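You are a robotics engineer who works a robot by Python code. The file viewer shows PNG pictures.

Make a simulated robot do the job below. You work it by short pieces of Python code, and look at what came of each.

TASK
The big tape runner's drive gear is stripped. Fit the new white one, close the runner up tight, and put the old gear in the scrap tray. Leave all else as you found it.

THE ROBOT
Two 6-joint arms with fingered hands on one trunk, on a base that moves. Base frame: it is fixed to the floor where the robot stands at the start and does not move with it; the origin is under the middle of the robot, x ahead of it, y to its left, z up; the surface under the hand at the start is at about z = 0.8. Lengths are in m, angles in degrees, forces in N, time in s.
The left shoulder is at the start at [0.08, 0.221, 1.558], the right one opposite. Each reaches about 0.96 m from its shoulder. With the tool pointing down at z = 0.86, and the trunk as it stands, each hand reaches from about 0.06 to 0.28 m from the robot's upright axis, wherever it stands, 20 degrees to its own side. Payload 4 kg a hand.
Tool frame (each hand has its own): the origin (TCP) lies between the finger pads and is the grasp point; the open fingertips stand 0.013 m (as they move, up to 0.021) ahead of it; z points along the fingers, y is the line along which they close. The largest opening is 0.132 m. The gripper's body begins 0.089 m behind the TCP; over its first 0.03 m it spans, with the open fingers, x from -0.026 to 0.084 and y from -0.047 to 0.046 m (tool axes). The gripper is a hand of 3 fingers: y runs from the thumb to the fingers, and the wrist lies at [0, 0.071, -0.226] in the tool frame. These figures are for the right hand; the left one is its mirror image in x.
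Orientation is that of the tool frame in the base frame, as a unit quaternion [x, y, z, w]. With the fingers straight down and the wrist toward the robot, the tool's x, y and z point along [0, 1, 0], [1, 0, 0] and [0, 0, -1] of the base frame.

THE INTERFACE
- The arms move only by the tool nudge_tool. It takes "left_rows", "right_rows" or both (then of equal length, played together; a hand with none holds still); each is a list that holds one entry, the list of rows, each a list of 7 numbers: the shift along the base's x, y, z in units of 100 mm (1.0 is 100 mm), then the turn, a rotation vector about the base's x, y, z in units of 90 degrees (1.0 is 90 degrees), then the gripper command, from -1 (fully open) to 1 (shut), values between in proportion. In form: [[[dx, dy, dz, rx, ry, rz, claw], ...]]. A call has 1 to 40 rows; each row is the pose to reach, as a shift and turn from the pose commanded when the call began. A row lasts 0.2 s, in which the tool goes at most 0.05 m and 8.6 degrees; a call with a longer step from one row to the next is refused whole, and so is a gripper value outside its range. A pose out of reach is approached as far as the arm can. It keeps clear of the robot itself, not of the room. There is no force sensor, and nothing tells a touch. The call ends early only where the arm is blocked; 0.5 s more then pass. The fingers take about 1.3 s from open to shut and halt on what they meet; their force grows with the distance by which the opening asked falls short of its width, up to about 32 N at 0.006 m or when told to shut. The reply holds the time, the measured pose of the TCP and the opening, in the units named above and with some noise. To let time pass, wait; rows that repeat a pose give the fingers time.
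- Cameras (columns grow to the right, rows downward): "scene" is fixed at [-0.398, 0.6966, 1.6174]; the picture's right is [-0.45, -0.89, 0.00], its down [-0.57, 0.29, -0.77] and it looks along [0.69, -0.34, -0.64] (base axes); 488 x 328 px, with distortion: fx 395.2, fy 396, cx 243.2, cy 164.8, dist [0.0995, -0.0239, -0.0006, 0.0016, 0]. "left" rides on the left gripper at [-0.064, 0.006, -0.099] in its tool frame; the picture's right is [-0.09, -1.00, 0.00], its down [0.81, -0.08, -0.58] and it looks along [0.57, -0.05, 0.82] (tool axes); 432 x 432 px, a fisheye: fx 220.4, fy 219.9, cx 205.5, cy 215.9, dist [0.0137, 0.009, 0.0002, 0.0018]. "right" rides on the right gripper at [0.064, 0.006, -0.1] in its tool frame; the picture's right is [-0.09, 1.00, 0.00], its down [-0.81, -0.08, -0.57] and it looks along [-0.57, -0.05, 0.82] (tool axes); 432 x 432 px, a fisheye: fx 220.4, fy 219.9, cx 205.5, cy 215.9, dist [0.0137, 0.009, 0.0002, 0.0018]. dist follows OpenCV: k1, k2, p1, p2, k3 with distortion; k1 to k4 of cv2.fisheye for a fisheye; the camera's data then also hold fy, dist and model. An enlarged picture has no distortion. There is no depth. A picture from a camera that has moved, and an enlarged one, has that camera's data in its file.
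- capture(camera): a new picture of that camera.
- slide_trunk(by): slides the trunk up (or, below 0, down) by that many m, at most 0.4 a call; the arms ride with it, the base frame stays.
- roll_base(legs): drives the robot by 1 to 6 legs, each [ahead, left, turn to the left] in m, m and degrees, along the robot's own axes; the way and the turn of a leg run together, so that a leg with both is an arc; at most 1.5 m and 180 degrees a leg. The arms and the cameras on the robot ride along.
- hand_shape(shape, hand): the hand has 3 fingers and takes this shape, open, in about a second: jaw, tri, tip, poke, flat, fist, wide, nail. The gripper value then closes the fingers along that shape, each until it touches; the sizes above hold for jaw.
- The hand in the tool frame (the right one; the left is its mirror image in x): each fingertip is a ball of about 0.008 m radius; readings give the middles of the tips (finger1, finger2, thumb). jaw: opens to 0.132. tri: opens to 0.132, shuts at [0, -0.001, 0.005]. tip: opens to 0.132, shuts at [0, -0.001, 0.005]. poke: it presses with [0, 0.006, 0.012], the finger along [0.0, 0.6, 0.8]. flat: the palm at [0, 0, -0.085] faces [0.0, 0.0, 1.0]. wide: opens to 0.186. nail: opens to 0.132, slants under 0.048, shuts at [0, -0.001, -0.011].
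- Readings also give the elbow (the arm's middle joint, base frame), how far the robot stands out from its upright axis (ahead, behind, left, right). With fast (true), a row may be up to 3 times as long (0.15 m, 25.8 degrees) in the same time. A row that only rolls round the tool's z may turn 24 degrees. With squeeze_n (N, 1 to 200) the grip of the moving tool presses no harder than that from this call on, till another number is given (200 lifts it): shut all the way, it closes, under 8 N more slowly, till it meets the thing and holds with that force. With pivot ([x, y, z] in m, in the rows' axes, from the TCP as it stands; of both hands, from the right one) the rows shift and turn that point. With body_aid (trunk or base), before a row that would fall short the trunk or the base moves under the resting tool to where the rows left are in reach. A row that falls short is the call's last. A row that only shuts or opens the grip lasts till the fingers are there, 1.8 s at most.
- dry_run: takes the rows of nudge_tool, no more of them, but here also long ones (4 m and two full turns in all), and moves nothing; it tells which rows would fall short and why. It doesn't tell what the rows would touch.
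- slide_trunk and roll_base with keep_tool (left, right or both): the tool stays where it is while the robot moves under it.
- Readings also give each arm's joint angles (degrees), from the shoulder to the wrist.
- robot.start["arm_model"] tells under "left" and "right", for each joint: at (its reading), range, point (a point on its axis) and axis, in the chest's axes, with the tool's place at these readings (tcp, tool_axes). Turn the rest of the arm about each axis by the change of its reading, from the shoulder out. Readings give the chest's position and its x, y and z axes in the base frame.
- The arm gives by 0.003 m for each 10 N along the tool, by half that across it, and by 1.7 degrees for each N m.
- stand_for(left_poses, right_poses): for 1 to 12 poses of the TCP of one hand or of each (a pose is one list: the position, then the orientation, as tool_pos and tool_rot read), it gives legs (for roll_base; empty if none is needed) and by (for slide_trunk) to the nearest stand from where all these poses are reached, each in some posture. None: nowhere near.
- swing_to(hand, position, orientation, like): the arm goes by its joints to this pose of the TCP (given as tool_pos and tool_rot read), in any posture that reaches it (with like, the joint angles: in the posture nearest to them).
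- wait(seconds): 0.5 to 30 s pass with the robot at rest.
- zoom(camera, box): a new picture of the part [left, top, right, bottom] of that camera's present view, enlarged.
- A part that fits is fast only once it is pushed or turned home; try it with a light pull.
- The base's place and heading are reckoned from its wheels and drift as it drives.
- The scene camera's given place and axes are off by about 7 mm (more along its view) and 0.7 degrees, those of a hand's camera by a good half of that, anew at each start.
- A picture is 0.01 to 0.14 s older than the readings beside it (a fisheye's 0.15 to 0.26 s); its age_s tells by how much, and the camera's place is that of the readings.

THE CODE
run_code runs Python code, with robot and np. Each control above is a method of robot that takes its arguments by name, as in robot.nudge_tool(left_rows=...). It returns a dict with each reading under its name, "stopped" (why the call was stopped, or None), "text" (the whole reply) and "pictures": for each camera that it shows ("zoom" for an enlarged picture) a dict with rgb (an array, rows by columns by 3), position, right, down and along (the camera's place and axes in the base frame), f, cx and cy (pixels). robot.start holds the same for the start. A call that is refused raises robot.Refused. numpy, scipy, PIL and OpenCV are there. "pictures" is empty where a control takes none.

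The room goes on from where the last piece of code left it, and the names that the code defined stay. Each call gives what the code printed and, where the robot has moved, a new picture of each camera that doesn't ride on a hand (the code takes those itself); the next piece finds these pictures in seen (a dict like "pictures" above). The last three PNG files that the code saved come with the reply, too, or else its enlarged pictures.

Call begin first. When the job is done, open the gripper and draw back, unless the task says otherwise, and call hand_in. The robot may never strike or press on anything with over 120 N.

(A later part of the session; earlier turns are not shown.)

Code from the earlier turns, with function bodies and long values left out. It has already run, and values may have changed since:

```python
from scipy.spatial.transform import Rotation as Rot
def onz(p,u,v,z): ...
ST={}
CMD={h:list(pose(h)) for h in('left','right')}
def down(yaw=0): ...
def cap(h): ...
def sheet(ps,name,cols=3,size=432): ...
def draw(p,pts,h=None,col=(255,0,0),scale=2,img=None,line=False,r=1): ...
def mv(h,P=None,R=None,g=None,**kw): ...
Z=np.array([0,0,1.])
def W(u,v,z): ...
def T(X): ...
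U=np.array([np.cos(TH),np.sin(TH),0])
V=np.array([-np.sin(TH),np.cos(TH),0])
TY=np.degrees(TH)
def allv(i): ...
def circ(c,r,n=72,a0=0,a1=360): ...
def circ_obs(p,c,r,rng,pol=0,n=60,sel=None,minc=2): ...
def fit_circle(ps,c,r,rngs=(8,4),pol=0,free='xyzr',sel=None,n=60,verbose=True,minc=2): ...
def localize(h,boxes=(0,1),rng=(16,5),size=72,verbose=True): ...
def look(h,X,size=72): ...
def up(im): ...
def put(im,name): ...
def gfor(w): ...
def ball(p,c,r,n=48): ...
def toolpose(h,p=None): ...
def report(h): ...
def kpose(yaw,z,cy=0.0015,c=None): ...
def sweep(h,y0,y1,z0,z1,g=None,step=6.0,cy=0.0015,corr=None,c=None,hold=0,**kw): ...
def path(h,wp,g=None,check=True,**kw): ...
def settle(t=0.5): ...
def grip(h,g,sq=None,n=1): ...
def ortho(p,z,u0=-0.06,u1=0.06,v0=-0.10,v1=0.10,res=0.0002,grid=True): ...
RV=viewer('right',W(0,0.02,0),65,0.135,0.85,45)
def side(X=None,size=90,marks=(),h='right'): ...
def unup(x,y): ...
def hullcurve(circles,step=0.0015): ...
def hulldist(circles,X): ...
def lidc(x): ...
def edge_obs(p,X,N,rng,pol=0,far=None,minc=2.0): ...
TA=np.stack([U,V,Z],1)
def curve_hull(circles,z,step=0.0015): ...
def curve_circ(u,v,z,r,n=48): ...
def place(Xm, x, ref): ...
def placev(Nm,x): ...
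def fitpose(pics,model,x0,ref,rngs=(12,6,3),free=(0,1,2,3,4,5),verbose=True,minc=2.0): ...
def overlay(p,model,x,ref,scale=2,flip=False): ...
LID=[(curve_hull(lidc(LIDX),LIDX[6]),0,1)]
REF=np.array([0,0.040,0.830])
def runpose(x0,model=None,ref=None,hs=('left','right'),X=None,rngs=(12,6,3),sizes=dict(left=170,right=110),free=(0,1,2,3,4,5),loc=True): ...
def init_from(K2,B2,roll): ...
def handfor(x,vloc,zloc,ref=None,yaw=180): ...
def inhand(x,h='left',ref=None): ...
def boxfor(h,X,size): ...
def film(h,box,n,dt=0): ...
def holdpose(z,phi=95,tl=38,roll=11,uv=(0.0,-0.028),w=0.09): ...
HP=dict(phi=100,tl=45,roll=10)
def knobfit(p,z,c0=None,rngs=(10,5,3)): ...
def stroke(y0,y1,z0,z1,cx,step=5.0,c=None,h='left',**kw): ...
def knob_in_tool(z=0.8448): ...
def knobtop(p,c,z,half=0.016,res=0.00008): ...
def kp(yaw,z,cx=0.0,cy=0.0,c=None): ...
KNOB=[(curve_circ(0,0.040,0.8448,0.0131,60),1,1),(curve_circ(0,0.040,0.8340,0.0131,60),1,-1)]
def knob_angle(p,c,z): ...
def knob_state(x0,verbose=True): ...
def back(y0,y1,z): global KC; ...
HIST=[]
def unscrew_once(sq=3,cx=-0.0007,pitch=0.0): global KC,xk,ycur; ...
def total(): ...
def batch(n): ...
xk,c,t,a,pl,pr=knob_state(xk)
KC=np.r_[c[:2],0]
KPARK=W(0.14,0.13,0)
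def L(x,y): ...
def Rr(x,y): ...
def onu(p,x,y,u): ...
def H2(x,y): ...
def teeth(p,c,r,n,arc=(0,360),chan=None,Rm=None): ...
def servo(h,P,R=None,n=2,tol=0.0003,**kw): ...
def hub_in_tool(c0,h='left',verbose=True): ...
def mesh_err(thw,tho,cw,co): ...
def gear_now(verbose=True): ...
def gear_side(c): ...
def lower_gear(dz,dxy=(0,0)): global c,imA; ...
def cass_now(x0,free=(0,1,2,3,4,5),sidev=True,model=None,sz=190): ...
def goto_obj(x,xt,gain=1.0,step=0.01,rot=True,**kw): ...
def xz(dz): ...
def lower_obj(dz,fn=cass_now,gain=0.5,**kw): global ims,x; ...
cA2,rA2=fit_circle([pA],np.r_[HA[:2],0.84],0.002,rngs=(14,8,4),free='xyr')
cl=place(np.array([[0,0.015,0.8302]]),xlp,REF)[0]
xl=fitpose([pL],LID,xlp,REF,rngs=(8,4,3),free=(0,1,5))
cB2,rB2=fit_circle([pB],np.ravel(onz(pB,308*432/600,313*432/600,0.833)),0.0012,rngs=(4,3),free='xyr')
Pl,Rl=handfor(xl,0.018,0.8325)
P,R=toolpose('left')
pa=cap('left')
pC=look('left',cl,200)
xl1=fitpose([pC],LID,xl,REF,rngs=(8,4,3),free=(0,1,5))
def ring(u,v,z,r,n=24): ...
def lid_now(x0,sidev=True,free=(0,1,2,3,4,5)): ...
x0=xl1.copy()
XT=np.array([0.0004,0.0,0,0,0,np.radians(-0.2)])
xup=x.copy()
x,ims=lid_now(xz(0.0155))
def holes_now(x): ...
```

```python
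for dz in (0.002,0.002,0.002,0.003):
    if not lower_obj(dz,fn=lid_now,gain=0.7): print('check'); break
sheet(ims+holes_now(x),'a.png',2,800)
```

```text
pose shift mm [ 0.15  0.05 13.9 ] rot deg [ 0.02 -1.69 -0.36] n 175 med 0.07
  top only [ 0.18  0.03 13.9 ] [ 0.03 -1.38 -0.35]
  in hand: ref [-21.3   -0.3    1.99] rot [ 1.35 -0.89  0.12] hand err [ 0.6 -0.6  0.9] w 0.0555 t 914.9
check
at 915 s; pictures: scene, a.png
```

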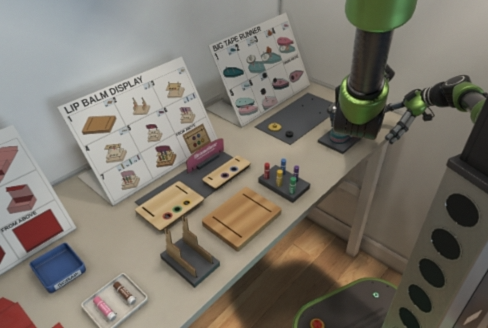

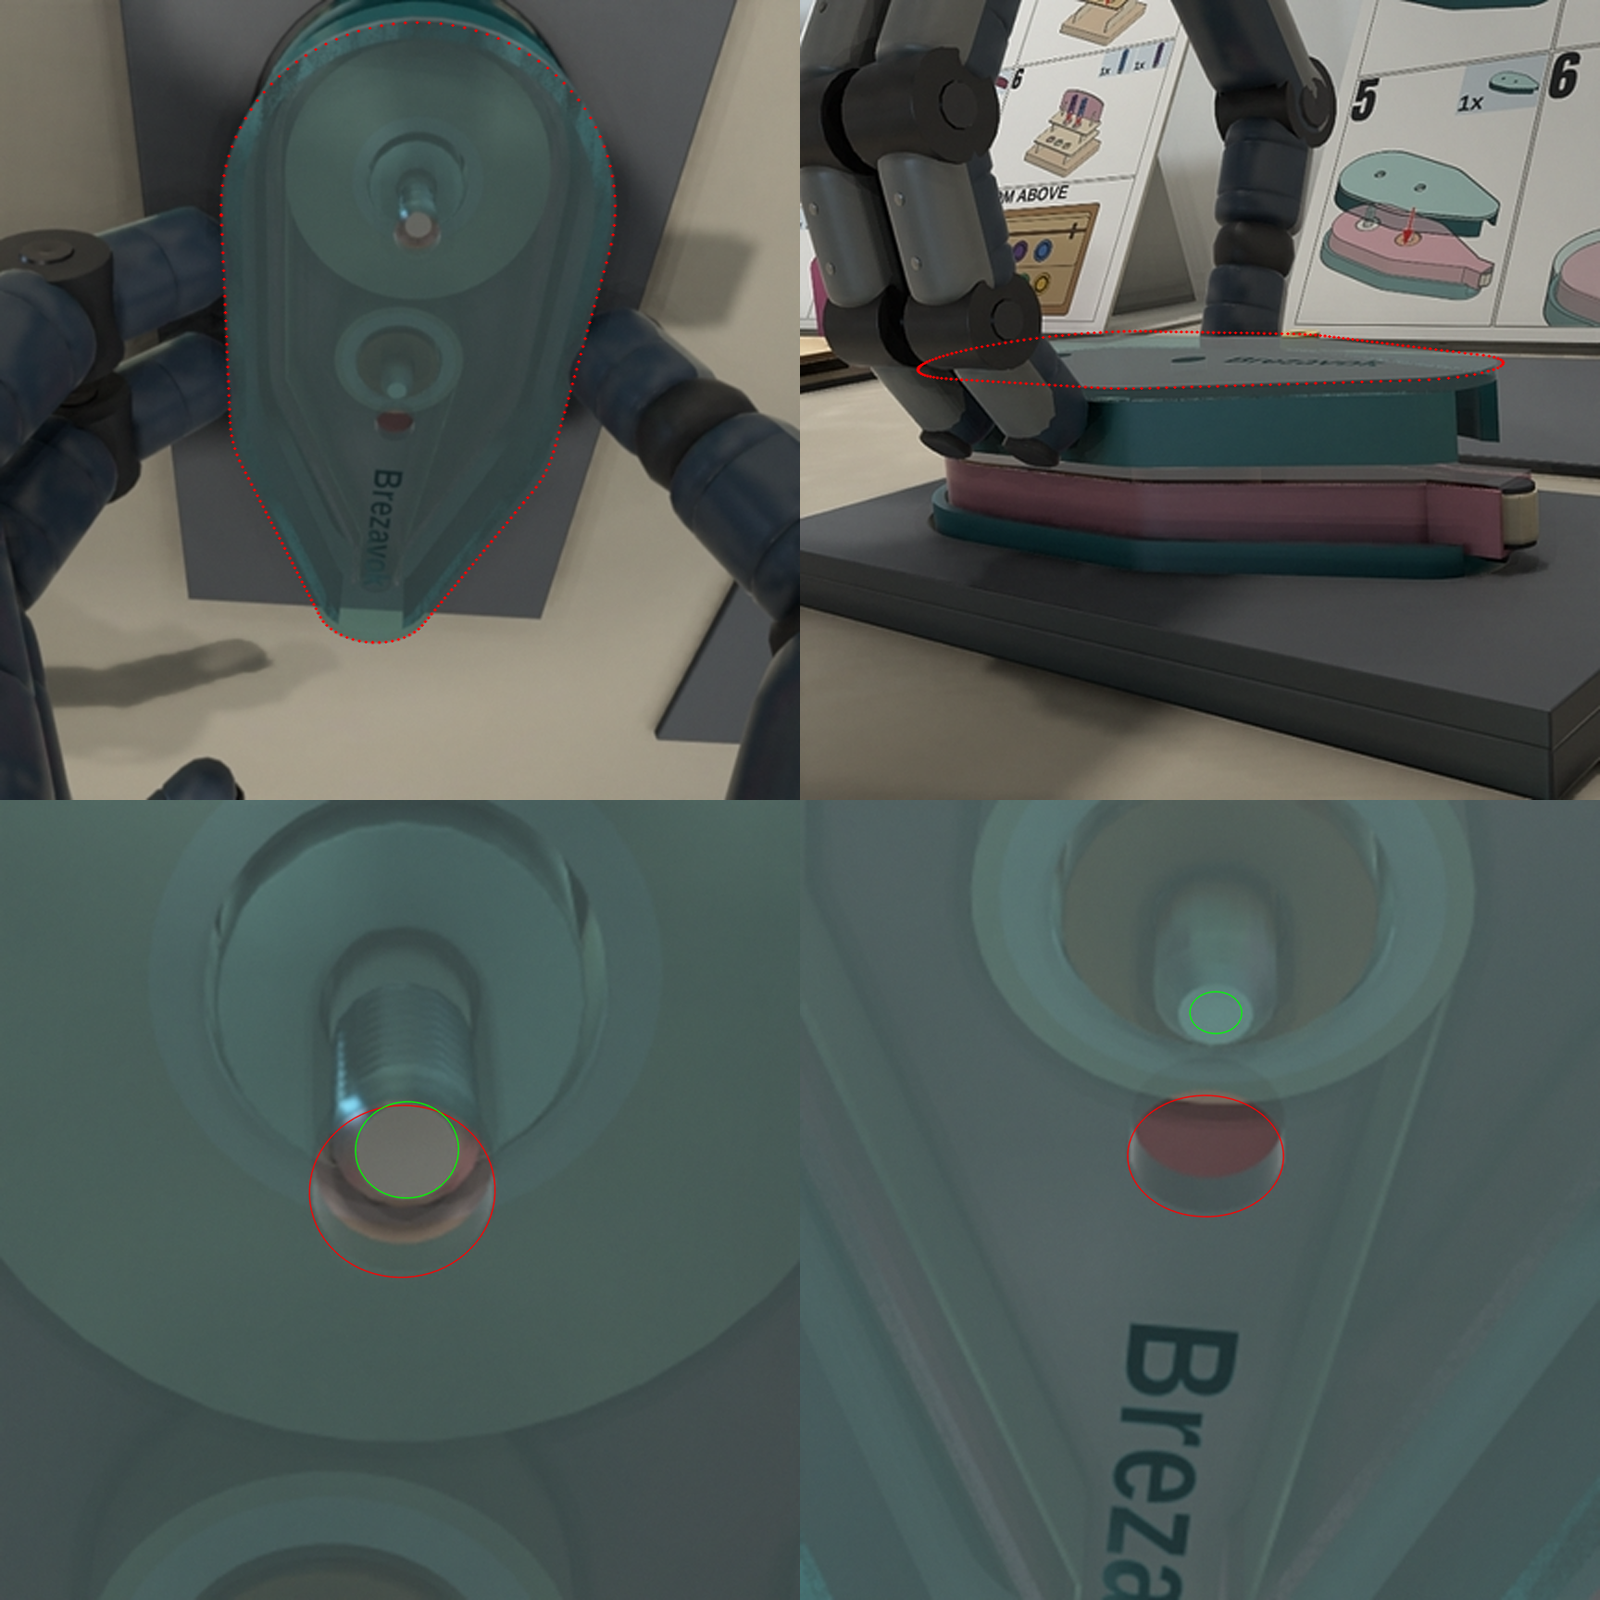

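```python
rv=(CMD['left'][1]*Rl.inv()).as_rotvec()@TA; print('hand turn since grip (uvz deg)',np.degrees(rv))
x[4]=rv[1]
xt=xz(x[2]); goto_obj(x,xt,check=False)
import functools
lid5=functools.partial(lid_now,free=(0,1,2,3,5))
x,ims=lid5(xt)
for dz in (0.0015,0.002,0.002,0.002):
    if not lower_obj(dz,fn=lid5,gain=0.7): print('check'); break
sheet(ims+holes_now(x),'a.png',2,800)
```

```text
hand turn since grip (uvz deg) [-1.1031 -0.2671 -0.5797]
pose shift mm [ 0.45 -1.21 14.1 ] rot deg [-0.23  0.    0.21] n 187 med 0.067
  top only [ 0.44 -1.18 14.26] [-0.15  0.    0.22]
  in hand: ref [-21.24  -0.47   2.03] rot [ 0.09 -0.9   0.07] hand err [ 0.7 -1.7  1.2] w 0.0555 t 915.9
pose shift mm [ 0.41  0.19 13.19] rot deg [-0.51  0.    0.19] n 177 med 0.084
  top only [ 0.43 -0.1  13.61] [-0.12  0.    0.18]
  in hand: ref [-21.53  -0.44   2.29] rot [ 0.06 -0.61  0.06] hand err [ 0.7 -1.   2.1] w 0.0555 t 917.0
pose shift mm [-0.    0.72 10.9 ] rot deg [-0.48  0.    0.21] n 169 med 0.069
  top only [-0.    0.58 11.33] [-0.16  0.    0.21]
  in hand: ref [-21.46  -0.46   2.28] rot [ 0.06 -0.65  0.06] hand err [ 0.2 -0.3  1.8] w 0.0555 t 918.4
pose shift mm [1.47 2.56 8.03] rot deg [-0.94  0.   -0.71] n 206 med 0.101
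  top only [1.08 0.7  6.69] [-1.12  0.   -0.37]
  in hand: ref [-23.87  -0.72   2.45] rot [ 0.05 -0.21  0.99] hand err [ 1.2 -0.5  1.1] w 0.0555 t 919.8
pose shift mm [0.71 0.6  7.78] rot deg [2.06 0.   0.21] n 172 med 0.193
  top only [0.74 0.7  7.21] [ 1.07  0.   -0.11]
  in hand: ref [-21.18  -0.39   1.42] rot [ 0.08 -3.2   0.06] hand err [1.2 0.7 1.8] w 0.0555 t 921.9
check
at 922 s; pictures: scene, a.png
```

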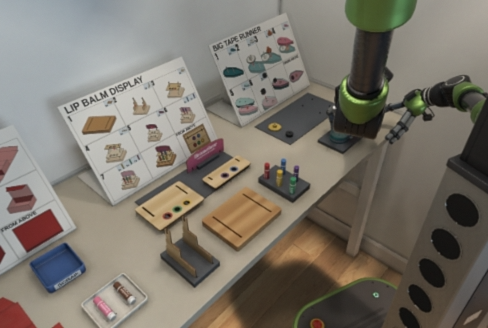

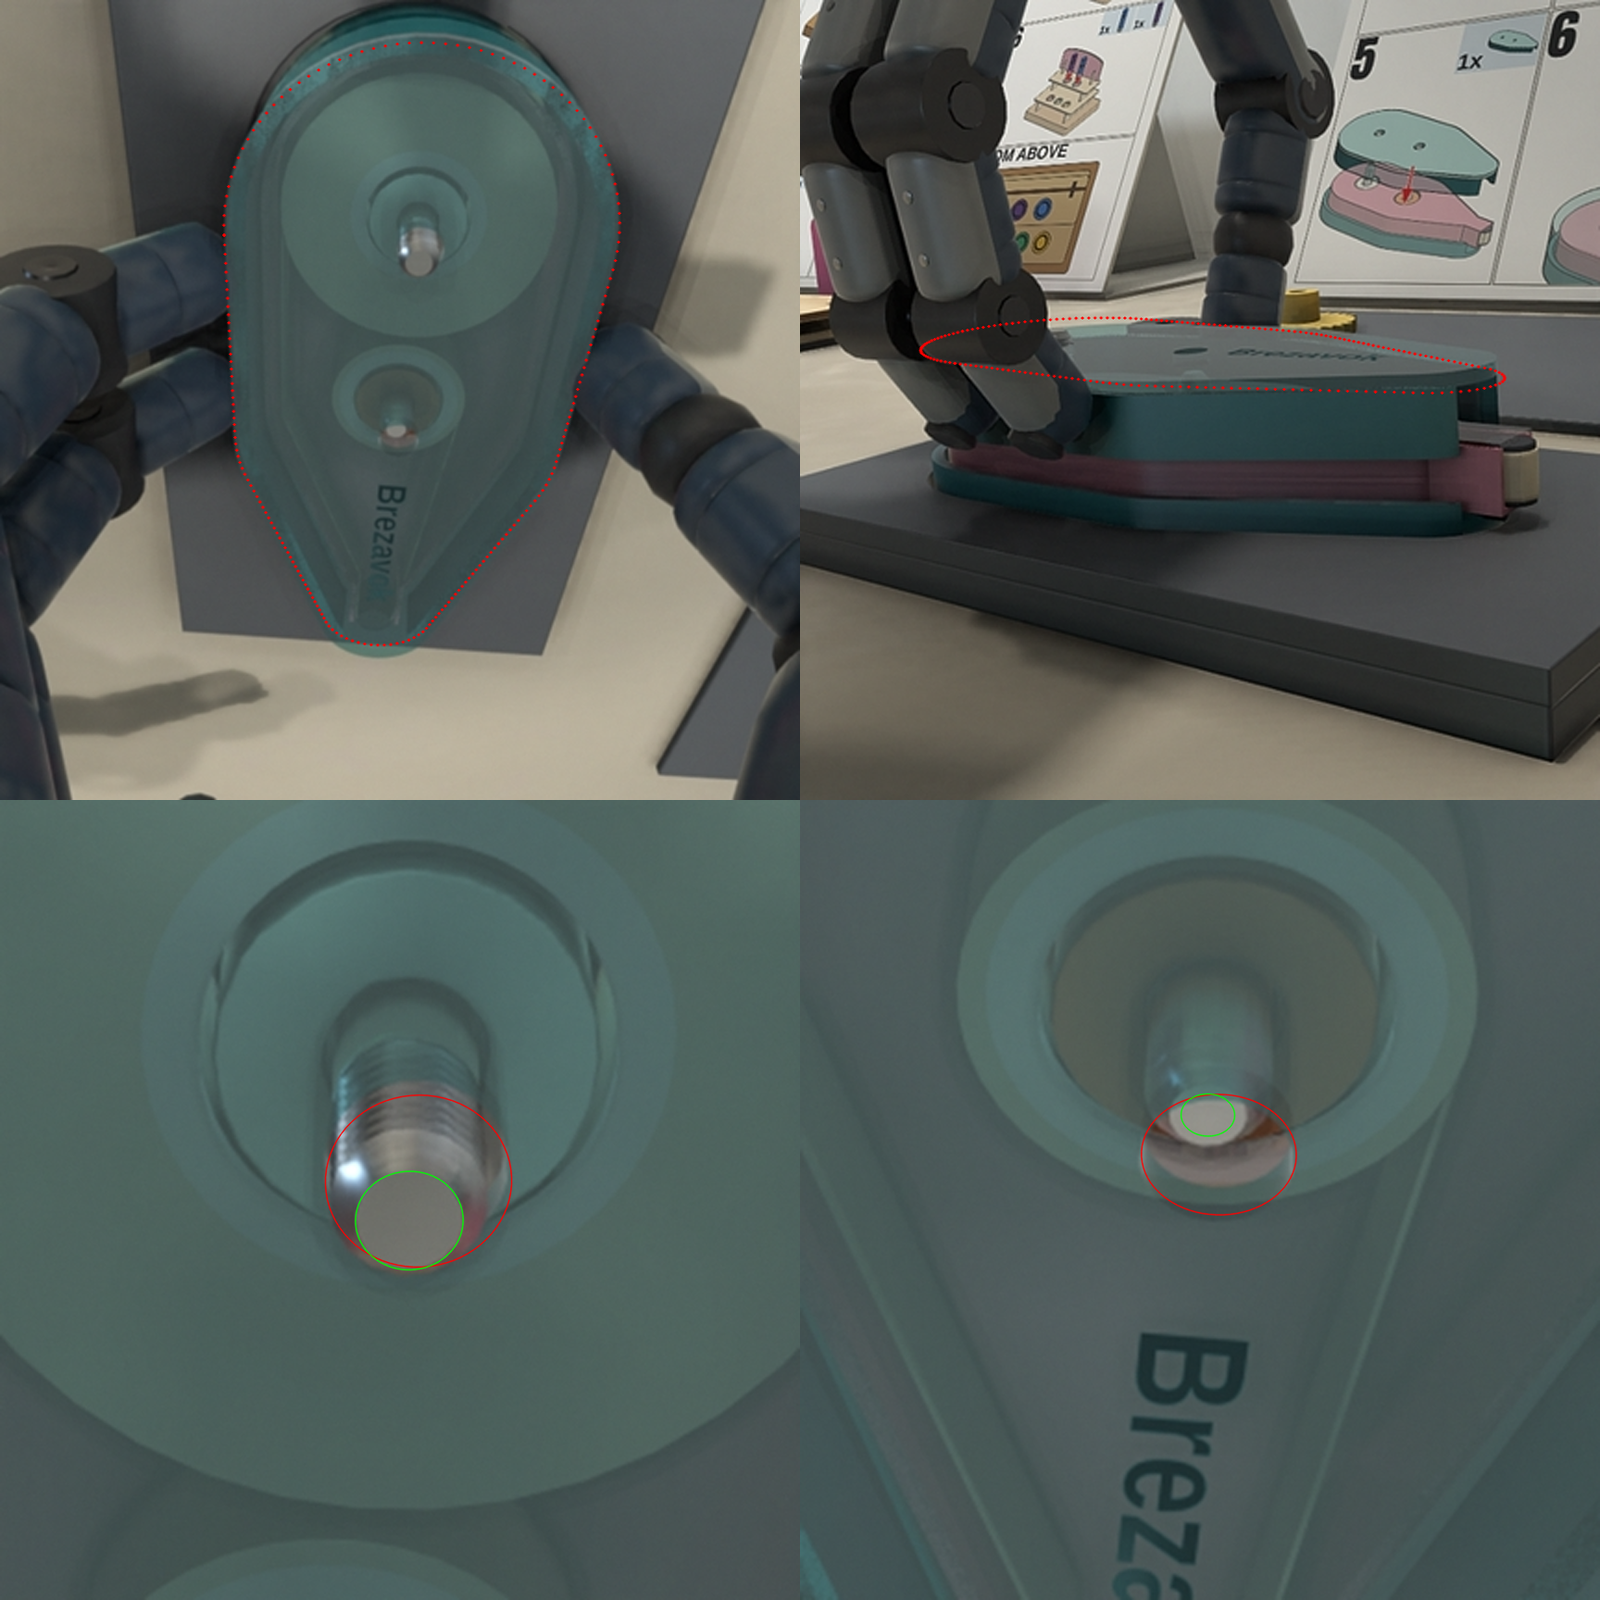

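```python
def lid_hand(x0=None,sidev=True):
    localize('left',verbose=False); localize('right',verbose=False); P,R=toolpose('left')
    c=P+R.apply(np.array([-21.45,-0.45,2.2])/1000); Rw=R*Rot.from_rotvec(np.radians([0.06,-0.7,0.06]))*down(TY+180).inv()
    x=np.r_[T(c)-REF,Rw.as_rotvec()@TA]; print('lid by hand',(x[:3]*1000).round(2),np.degrees(x[3:]).round(2),'hand err',((P-CMD['left'][0])@TA*1000).round(1),ST['left_grip_width'])
    pC=look('left',place(np.array([[0,0.012,0.8302]]),x,REF)[0],200); pr=look('right',place(np.array([[0,0.0,0.822]]),x,REF)[0],130)
    return x,[overlay(pC,LID,x,REF),overlay(pr,LID,x,REF,flip=True)]
x,ims=lid_hand()
for dz in (0.002,0.002):
    if not lower_obj(dz,fn=lid_hand,gain=0.8): print('check'); break
sheet(ims+holes_now(x),'a.png',2,800)
```

```text
lid by hand [0.76 0.85 6.99] [-0.44  0.01  0.22] hand err [1.2 0.7 1.8] 0.0555
lid by hand [0.46 0.5  5.31] [-0.39 -0.    0.19] hand err [1.1 0.8 2.1] 0.0555
lid by hand [0.13 0.11 2.4 ] [-0.44  0.01  0.21] hand err [0.9 0.8 1.2] 0.0555
at 925 s; pictures: scene, a.png
```

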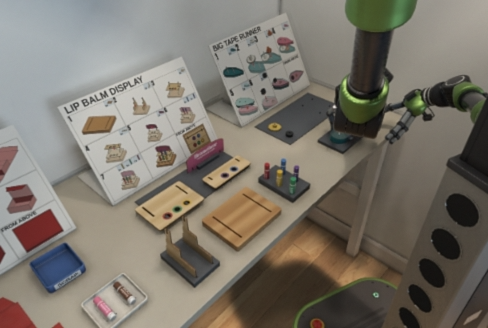

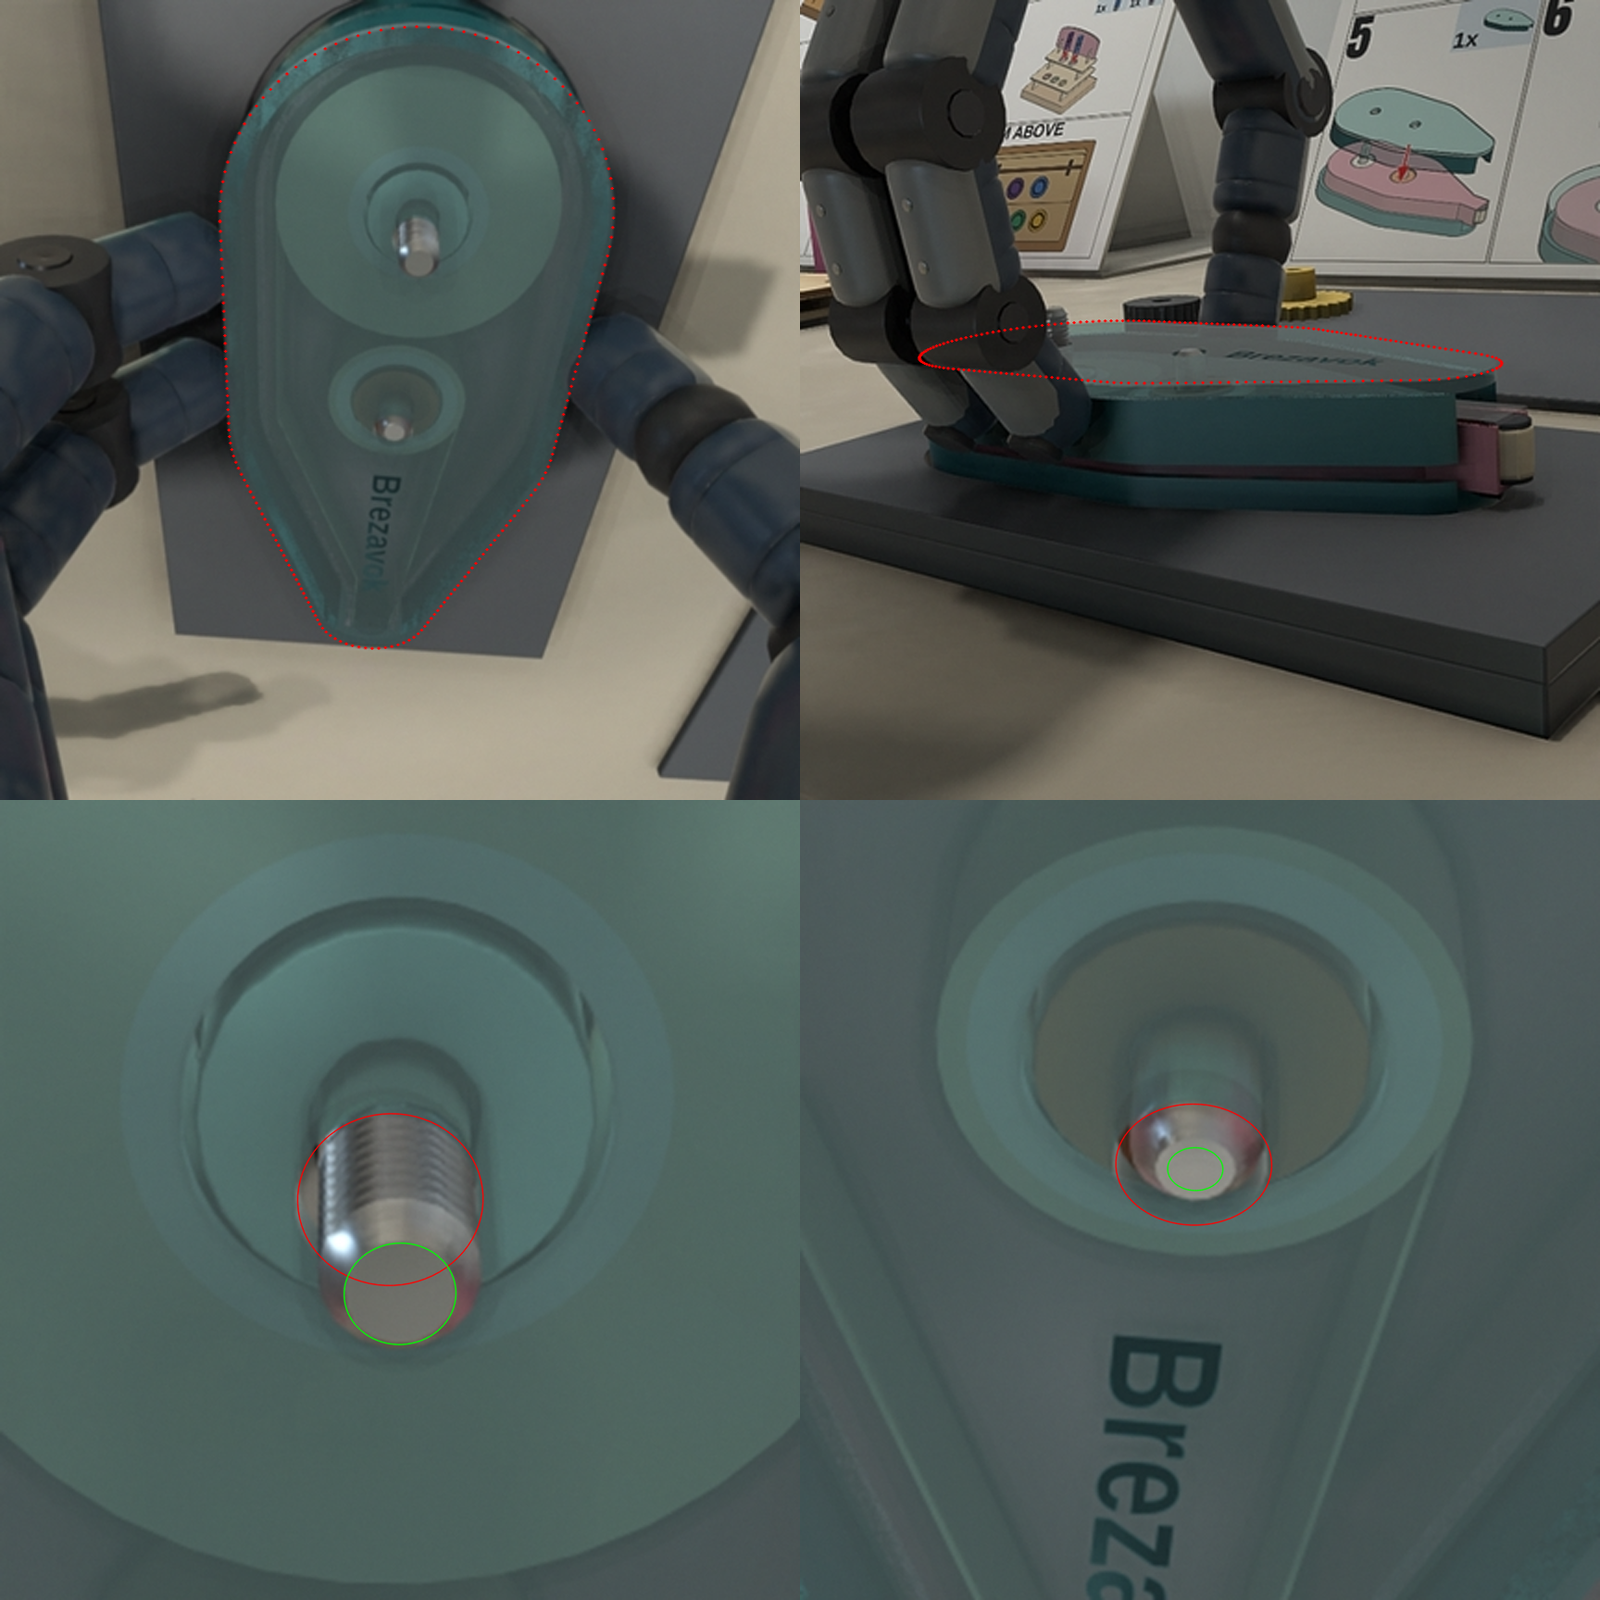

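```python
lower_obj(0.0028,fn=lid_hand,gain=0.5)
grip('left',gfor(0.072),3)
mv('left',CMD['left'][0]+Z*0.03,step=0.008,quiet=True)
mv('left',W(0.003,-0.022,0.875),down(TY+180),g=gfor(0.085)); settle()
localize('left'); localize('right')
pl=look('left',W(0,0.012,0.8302),170); pr=look('right',W(0,0.0,0.822),120)
xr=fitpose([pl,pr],LID,np.r_[XT[:2],0,0,0,0],REF,rngs=(4,3))
sheet([overlay(pl,LID,xr,REF),overlay(pr,LID,xr,REF,flip=True),up(look('right',W(-0.02,0.05,0.818),45)),up(look('right',W(-0.005,-0.045,0.818),60))],'a.png',2,800)
```

```text
lid by hand [ 0.57 -0.16  0.  ] [-0.44  0.03  0.2 ] hand err [1.2 0.6 1.6] 0.0555
left grip 0.0705 [[-0.0126, 0.0434, 0.0051], [0.0116, 0.044, 0.0046], [0.0005, -0.0442, 0.0035]] None
left at [ 0.4702 -0.1451  0.8777] err mm [0.6 0.6 2.7] rot err [ 0.09 -0.07  0.3 ] w 0.0845 t 929.3
loc left edges 12 e [-0.44  0.33  1.42 -0.71 -1.35  1.33] med mrad 0.12
loc right edges 19 e [-1.18  2.33  0.52 -3.07 -1.25 -4.18] med mrad 0.16
pose shift mm [ 0.29 -0.48 -0.23] rot deg [ 0.07 -0.34  0.4 ] n 293 med 0.066
at 930 s; pictures: scene, a.png
```

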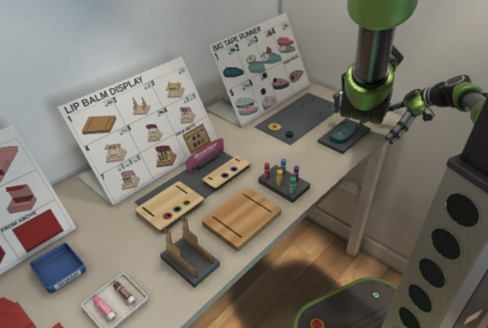

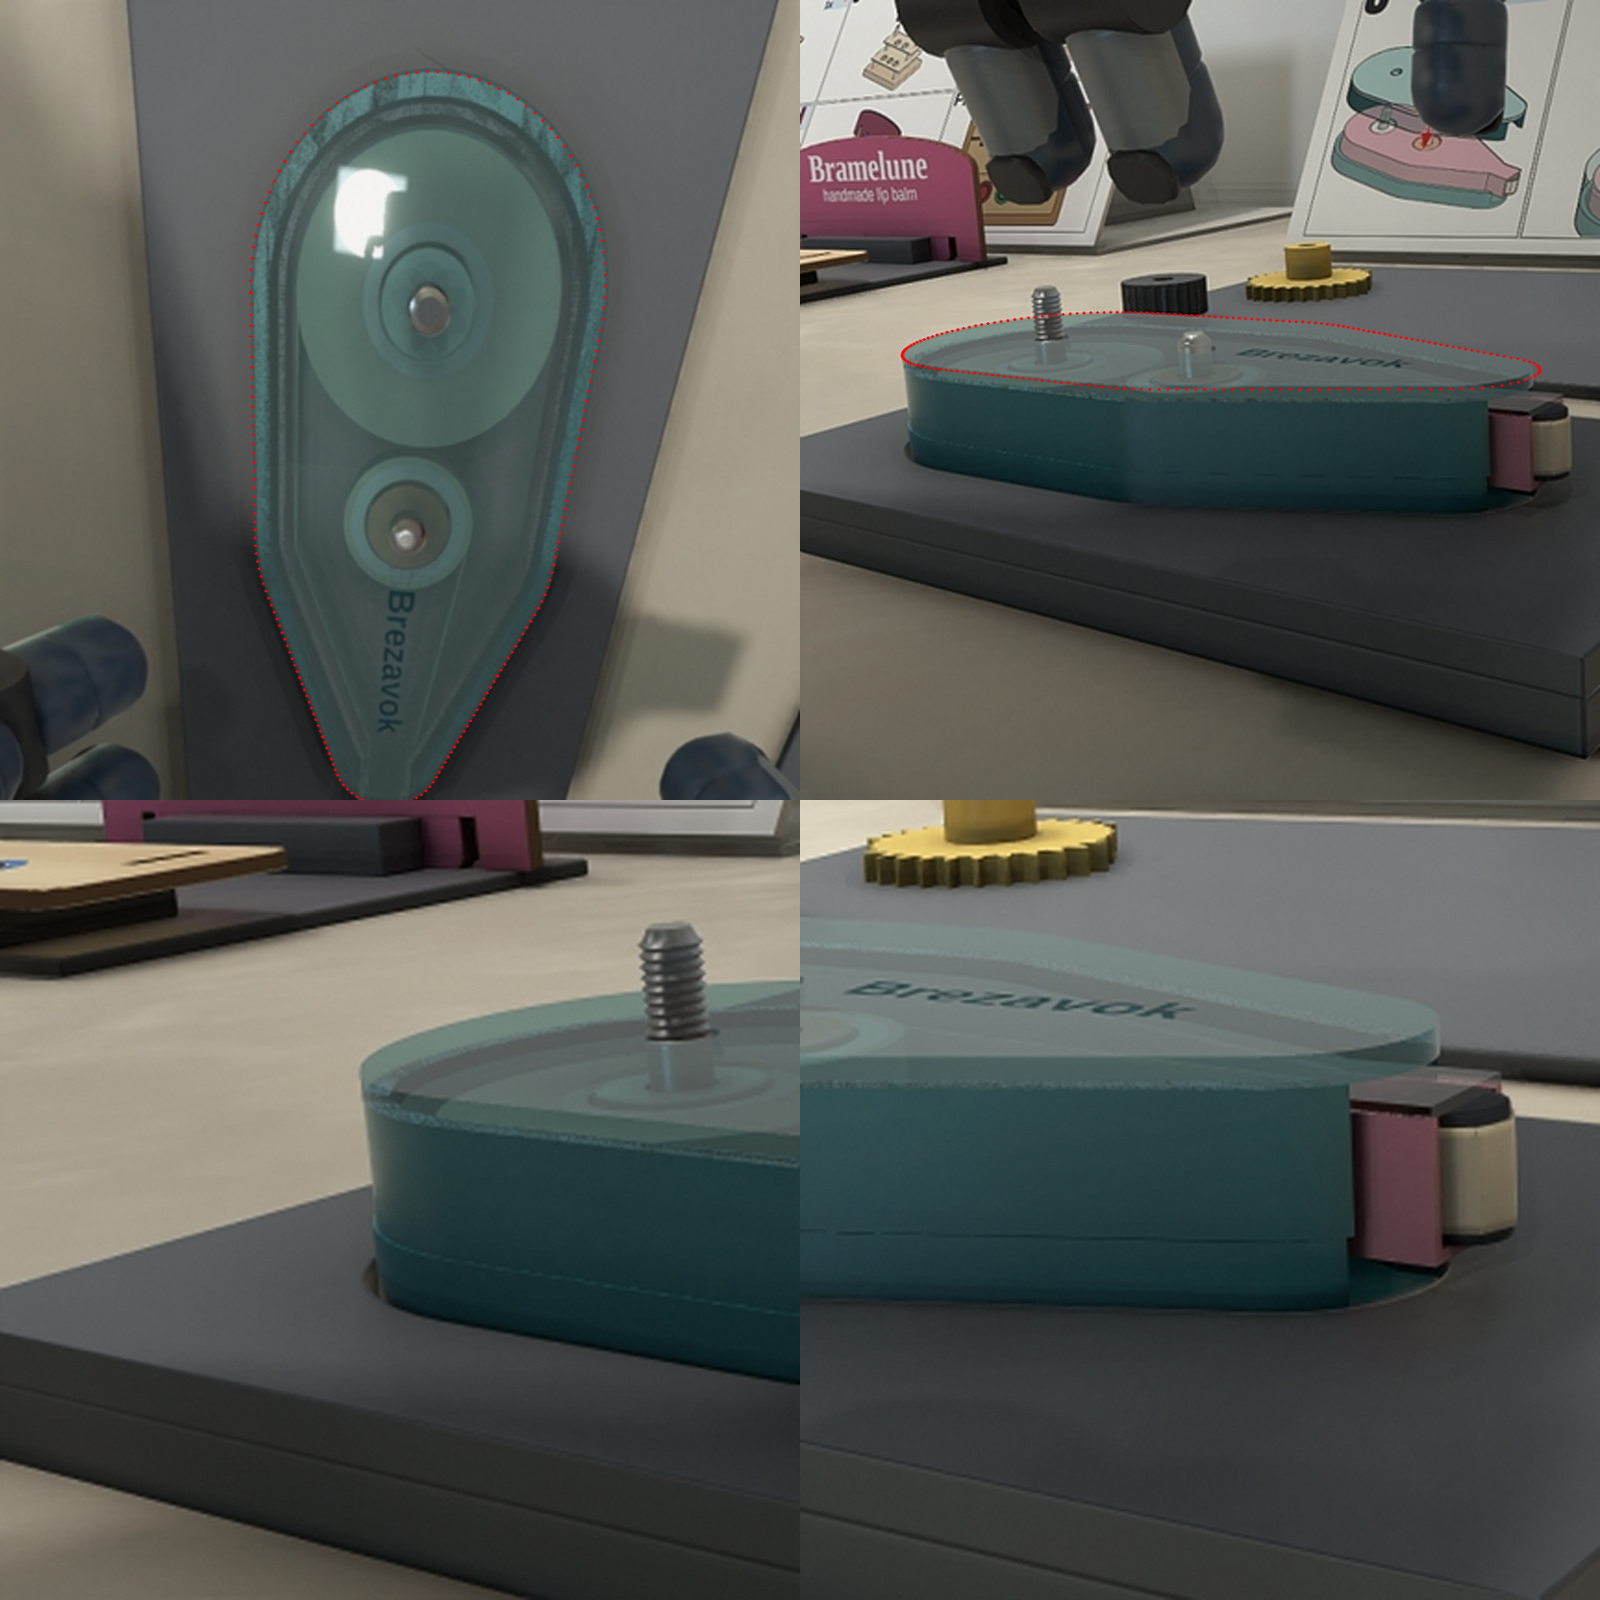

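```python
pA=look('left',W(0,0.04,0.84),30)
cA3,rA3=fit_circle([pA],cA2,0.002,rngs=(14,8,4),free='xyr')
i1=draw(pA,circ(cA3,rA3),line=True)
print(KPARK,T(KPARK) if len(KPARK)==3 else '', xk, KC)
for (Xm,Nm),pol,far in KNOB: print(len(Xm),Xm.min(0),Xm.max(0),pol,far)
print([(np.round(h[0][:3]*1000,2),h[1]) for h in HIST])
mv('left',W(0.003,0.03,0.885),quiet=True)
mv('left',W(0.140,0.129,0.86),down(-170),g=gfor(0.040)); settle()
localize('left'); report('left')
xk0=np.r_[0.140,0.129-0.04,0.8176-0.8448,0,0,0]
pk=look('left',W(0.140,0.129,0.8176),70); localize('right'); pkr=look('right',W(0.140,0.129,0.812),25)
xkp=fitpose([pk,pkr],KNOB,xk0,REF,rngs=(12,5,3),free=(0,1,2))
sheet([i1,overlay(pk,KNOB,xkp,REF),overlay(pkr,KNOB,xkp,REF,flip=True)],'a.png',3,600)
```

```text
circle [ 0.4452 -0.0891  0.84  ] uv [  0.2   39.59 840.  ] r 2.45 n 45 med 0.06
[0.5442 0.0448 0.    ] [0.14 0.13 0.  ] [0.0004 0.0014 0.0039 0.     0.     0.    ] [ 0.4448 -0.0873  0.    ]
60 [-0.0131  0.0269  0.8448] [0.0131 0.0531 0.8448] 1 1
60 [-0.0131  0.0269  0.834 ] [0.0131 0.0531 0.834 ] 1 -1
[(array([ 0.62, -0.4 ,  0.1 ]), 104.0), (array([-0.4 ,  0.48,  0.06]), 175.0), (array([-0.32,  0.66,  0.32]), 90.0), (array([0.04, 1.08, 0.46]), 175.0), (array([-0.07,  1.09,  0.76]), 81.0), (array([-0.15,  0.99,  0.94]), 165.0), (array([0.08, 1.06, 1.18]), 62.0), (array([0.06, 0.99, 1.37]), 149.0), (array([0.05, 1.04, 1.62]), 55.0), (array([-0.08,  1.11,  1.88]), 143.0), (array([-0.13,  0.95,  2.12]), 50.0), (array([-0.26,  0.63,  2.45]), 136.0), (array([-0.19,  0.82,  2.61]), 37.0), (array([-0.23,  0.96,  2.83]), 121.0), (array([-0.2 ,  1.06,  3.04]), 28.0), (array([-0.28,  0.86,  3.33]), 116.0), (array([-0.38,  0.73,  3.55]), 23.0), (array([-0.17,  1.03,  3.76]), 110.0), (array([0.35, 1.18, 3.96]), 24.0), (array([0.11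, 0.94, 3.93]), 119.0)]
left at [0.5438 0.0469 0.8625] err mm [-0.8  3.   2.5] rot err [0.06 0.25 0.23] w 0.04 t 932.5
loc left edges 15 e [ 0.54 -0.5  -0.59  1.41 -0.91  0.11] med mrad 0.12
left seen uvz [140.8  130.6  862.36] seen-cmd mm (uvz) [0.8  1.6  2.36] rot [0.1  0.23 0.27]
loc right edges 18 e [ 0.15  0.16  0.17 -0.35  0.26 -1.62] med mrad 0.07
pose shift mm [139.98  89.55 -26.6 ] rot deg [0. 0. 0.] n 83 med 0.061
at 933 s; pictures: scene, a.png
```

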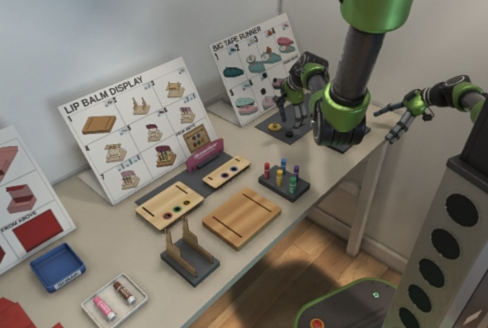

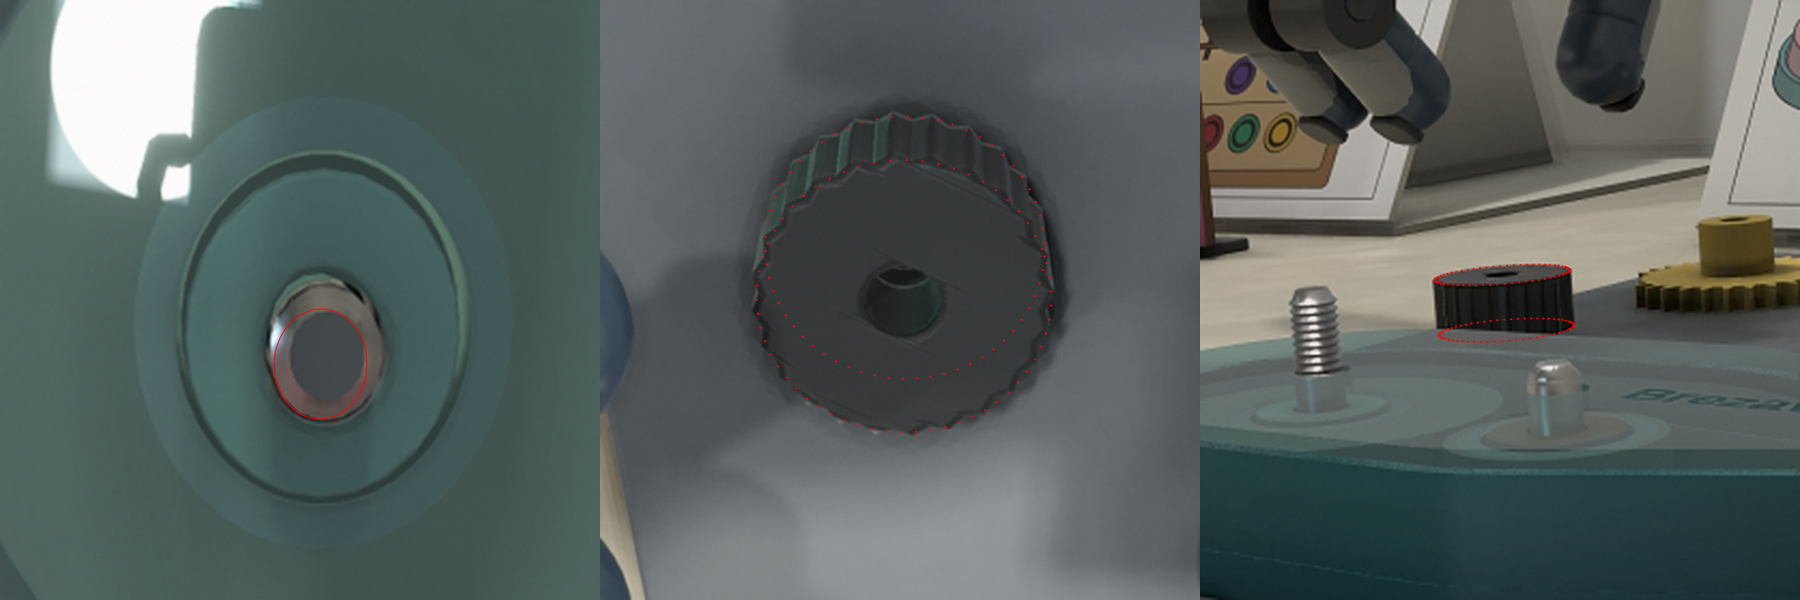

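```python
cA3,rA3=fit_circle([pA],np.ravel(onz(pA,328*432/600,357*432/600,0.84)),0.002,rngs=(4,3),free='xyr')
mv('right',RV[0]+Z*0.02,quiet=True)
mv('right',*holdpose(0.875,**HP),g=gfor(0.09),step=0.02,astep=5)
for z in (0.850,0.840,0.835,0.832,0.829):
    mv('right',*holdpose(z,**HP),step=0.006 if z>0.845 else 0.002,quiet=z>0.83)
settle()
localize('right'); report('right'); print(ST['right_fingertips'])
mv('left',W(0.05,0.06,0.875),down(-150),quiet=True)
mv('left',W(0.0,0.045,0.872),down(-150),g=gfor(0.06)); settle()
localize('left'); report('left')
pA=look('left',cA3,30); pAr=look('right',cA3-Z*0.004,30)
sheet([draw(pA,circ(cA3,0.002),line=True),up(draw(pAr,circ(cA3,0.002),line=True)),cap('left'),up(cap('right'))],'a.png',2,700)
```

```text
circle [ 0.4454 -0.0886  0.84  ] uv [  0.49  40.01 840.  ] r 1.97 n 52 med 0.01
right at [ 0.416  -0.158   0.8866] err mm [-0.3  0.3 -0.6] rot err [ 0.05 -0.14 -0.19] w 0.0916 t 936.4
right at [ 0.4172 -0.1587  0.8507] err mm [ 0.9 -0.4  9.5] rot err [ 1.15 -2.67  0.15] w 0.0903 t 942.2
loc right edges 6 e [ 1.27 -0.08  0.84 -1.35 -0.82 -0.79] med mrad 0.08
right seen uvz [-50.05 -16.51 851.18] seen-cmd mm (uvz) [ 1.25 -1.46 10.02] rot [ 1.05 -2.77  0.17]
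[[0.0119, 0.0518, 0.0055], [-0.0116, 0.0531, 0.0058], [0.0001, -0.0529, 0.0042]]
left at [ 0.4426 -0.0821  0.8746] err mm [-0.6  2.   2.6] rot err [0.16 0.04 0.41] w 0.0596 t 946.4
loc left edges 17 e [ 0.66 -1.55  0.29  0.49 -1.13  1.53] med mrad 0.2
left seen uvz [ -0.44  45.56 874.59] seen-cmd mm (uvz) [-0.44  0.56  2.59] rot [0.16 0.13 0.38]
at 947 s; pictures: scene, a.png
```

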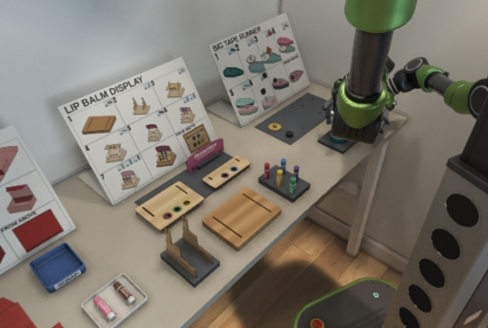

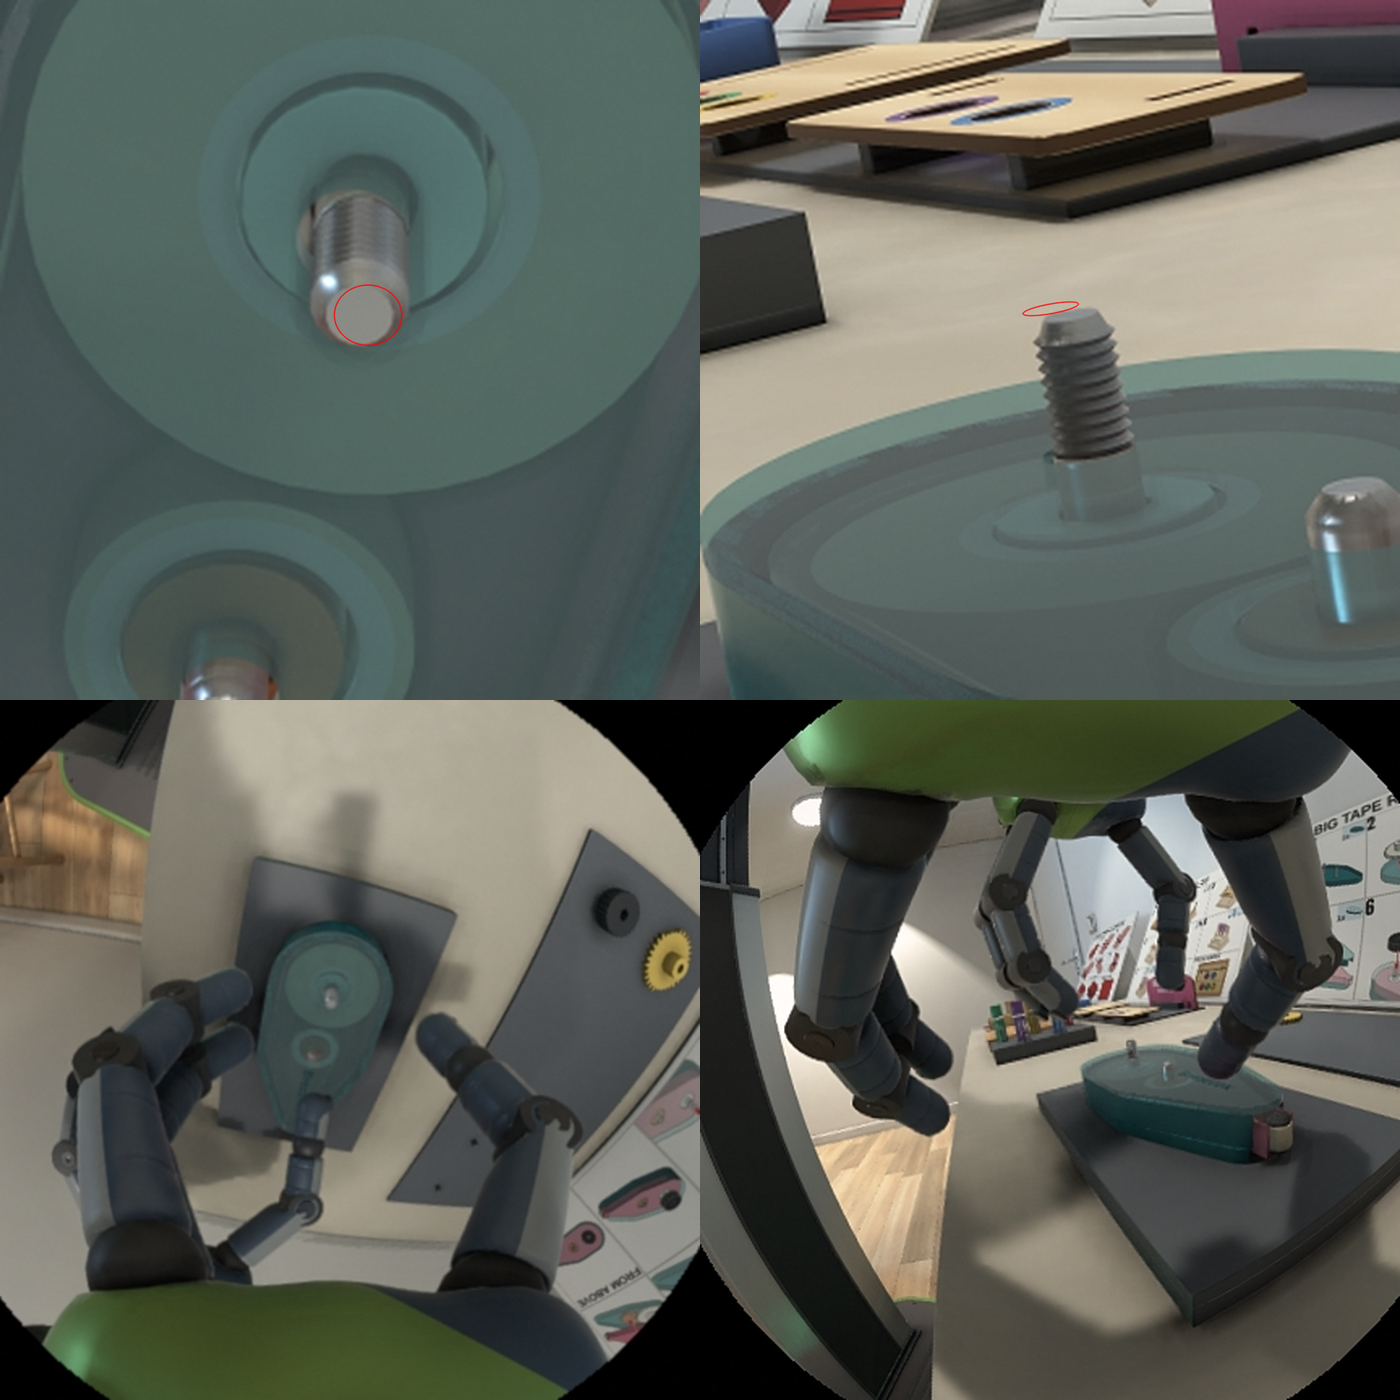

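```python
cA4,rA4=fit_circle([pA],np.ravel(onz(pA,363*432/700,315*432/700,0.8398)),0.002,rngs=(4,3),free='xyr')
cK=place(np.array([[0,0.04,0.8448]]),xkp,REF)[0]; print(T(cK))
mv('left',W(0.05,0.06,0.875),down(-160),g=gfor(0.038),quiet=True)
Rk=down(-170)
Pk=np.r_[cK[:2],0.8190]-Rk.apply([-0.0005,0,0])*0
mv('left',np.r_[Pk[:2],0.86]-U*0.0008-V*0.001,Rk,quiet=True)
mv('left',Pk+Z*0.010-U*0.0008-V*0.001,step=0.008,quiet=True)
servo('left',Pk+Z*0.010,n=1)
P,R=toolpose('left')
mv('left',CMD['left'][0]-Z*(P[2]-Pk[2]),step=0.003); settle()
localize('left'); P,R=report('left')
pk=look('left',cK,90); xk1=fitpose([pk],KNOB,xkp,REF,rngs=(8,5,3),free=(0,1))
cK=place(np.array([[0,0.04,0.8448]]),xk1,REF)[0]; print('in tool',R.inv().apply(cK-P)*1000)
put(overlay(pk,KNOB,xk1,REF),'a.png')
```

```text
circle [ 0.445  -0.0889  0.8398] uv [  0.04  39.76 839.8 ] r 1.97 n 53 med 0.006
[0.14   0.1296 0.8182]
servo left-over uvz [ 0.29 -0.32 -1.16]
left at [0.5436 0.045  0.8197] err mm [-0.3  2.2  1.9] rot err [ 0.09 -0.07  0.39] w 0.0396 t 955.1
loc left edges 10 e [-0.41 -1.52  0.3   0.98 -0.53 -0.57] med mrad 0.16
left seen uvz [139.43 129.09 819.5 ] seen-cmd mm (uvz) [0.46 0.89 1.73] rot [ 0.15 -0.11  0.37]
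pose shift mm [139.97  89.72 -26.6 ] rot deg [0. 0. 0.] n 42 med 0.1
in tool [-0.7169 -0.4107  1.3001]
at 956 s; pictures: scene, a.png
```

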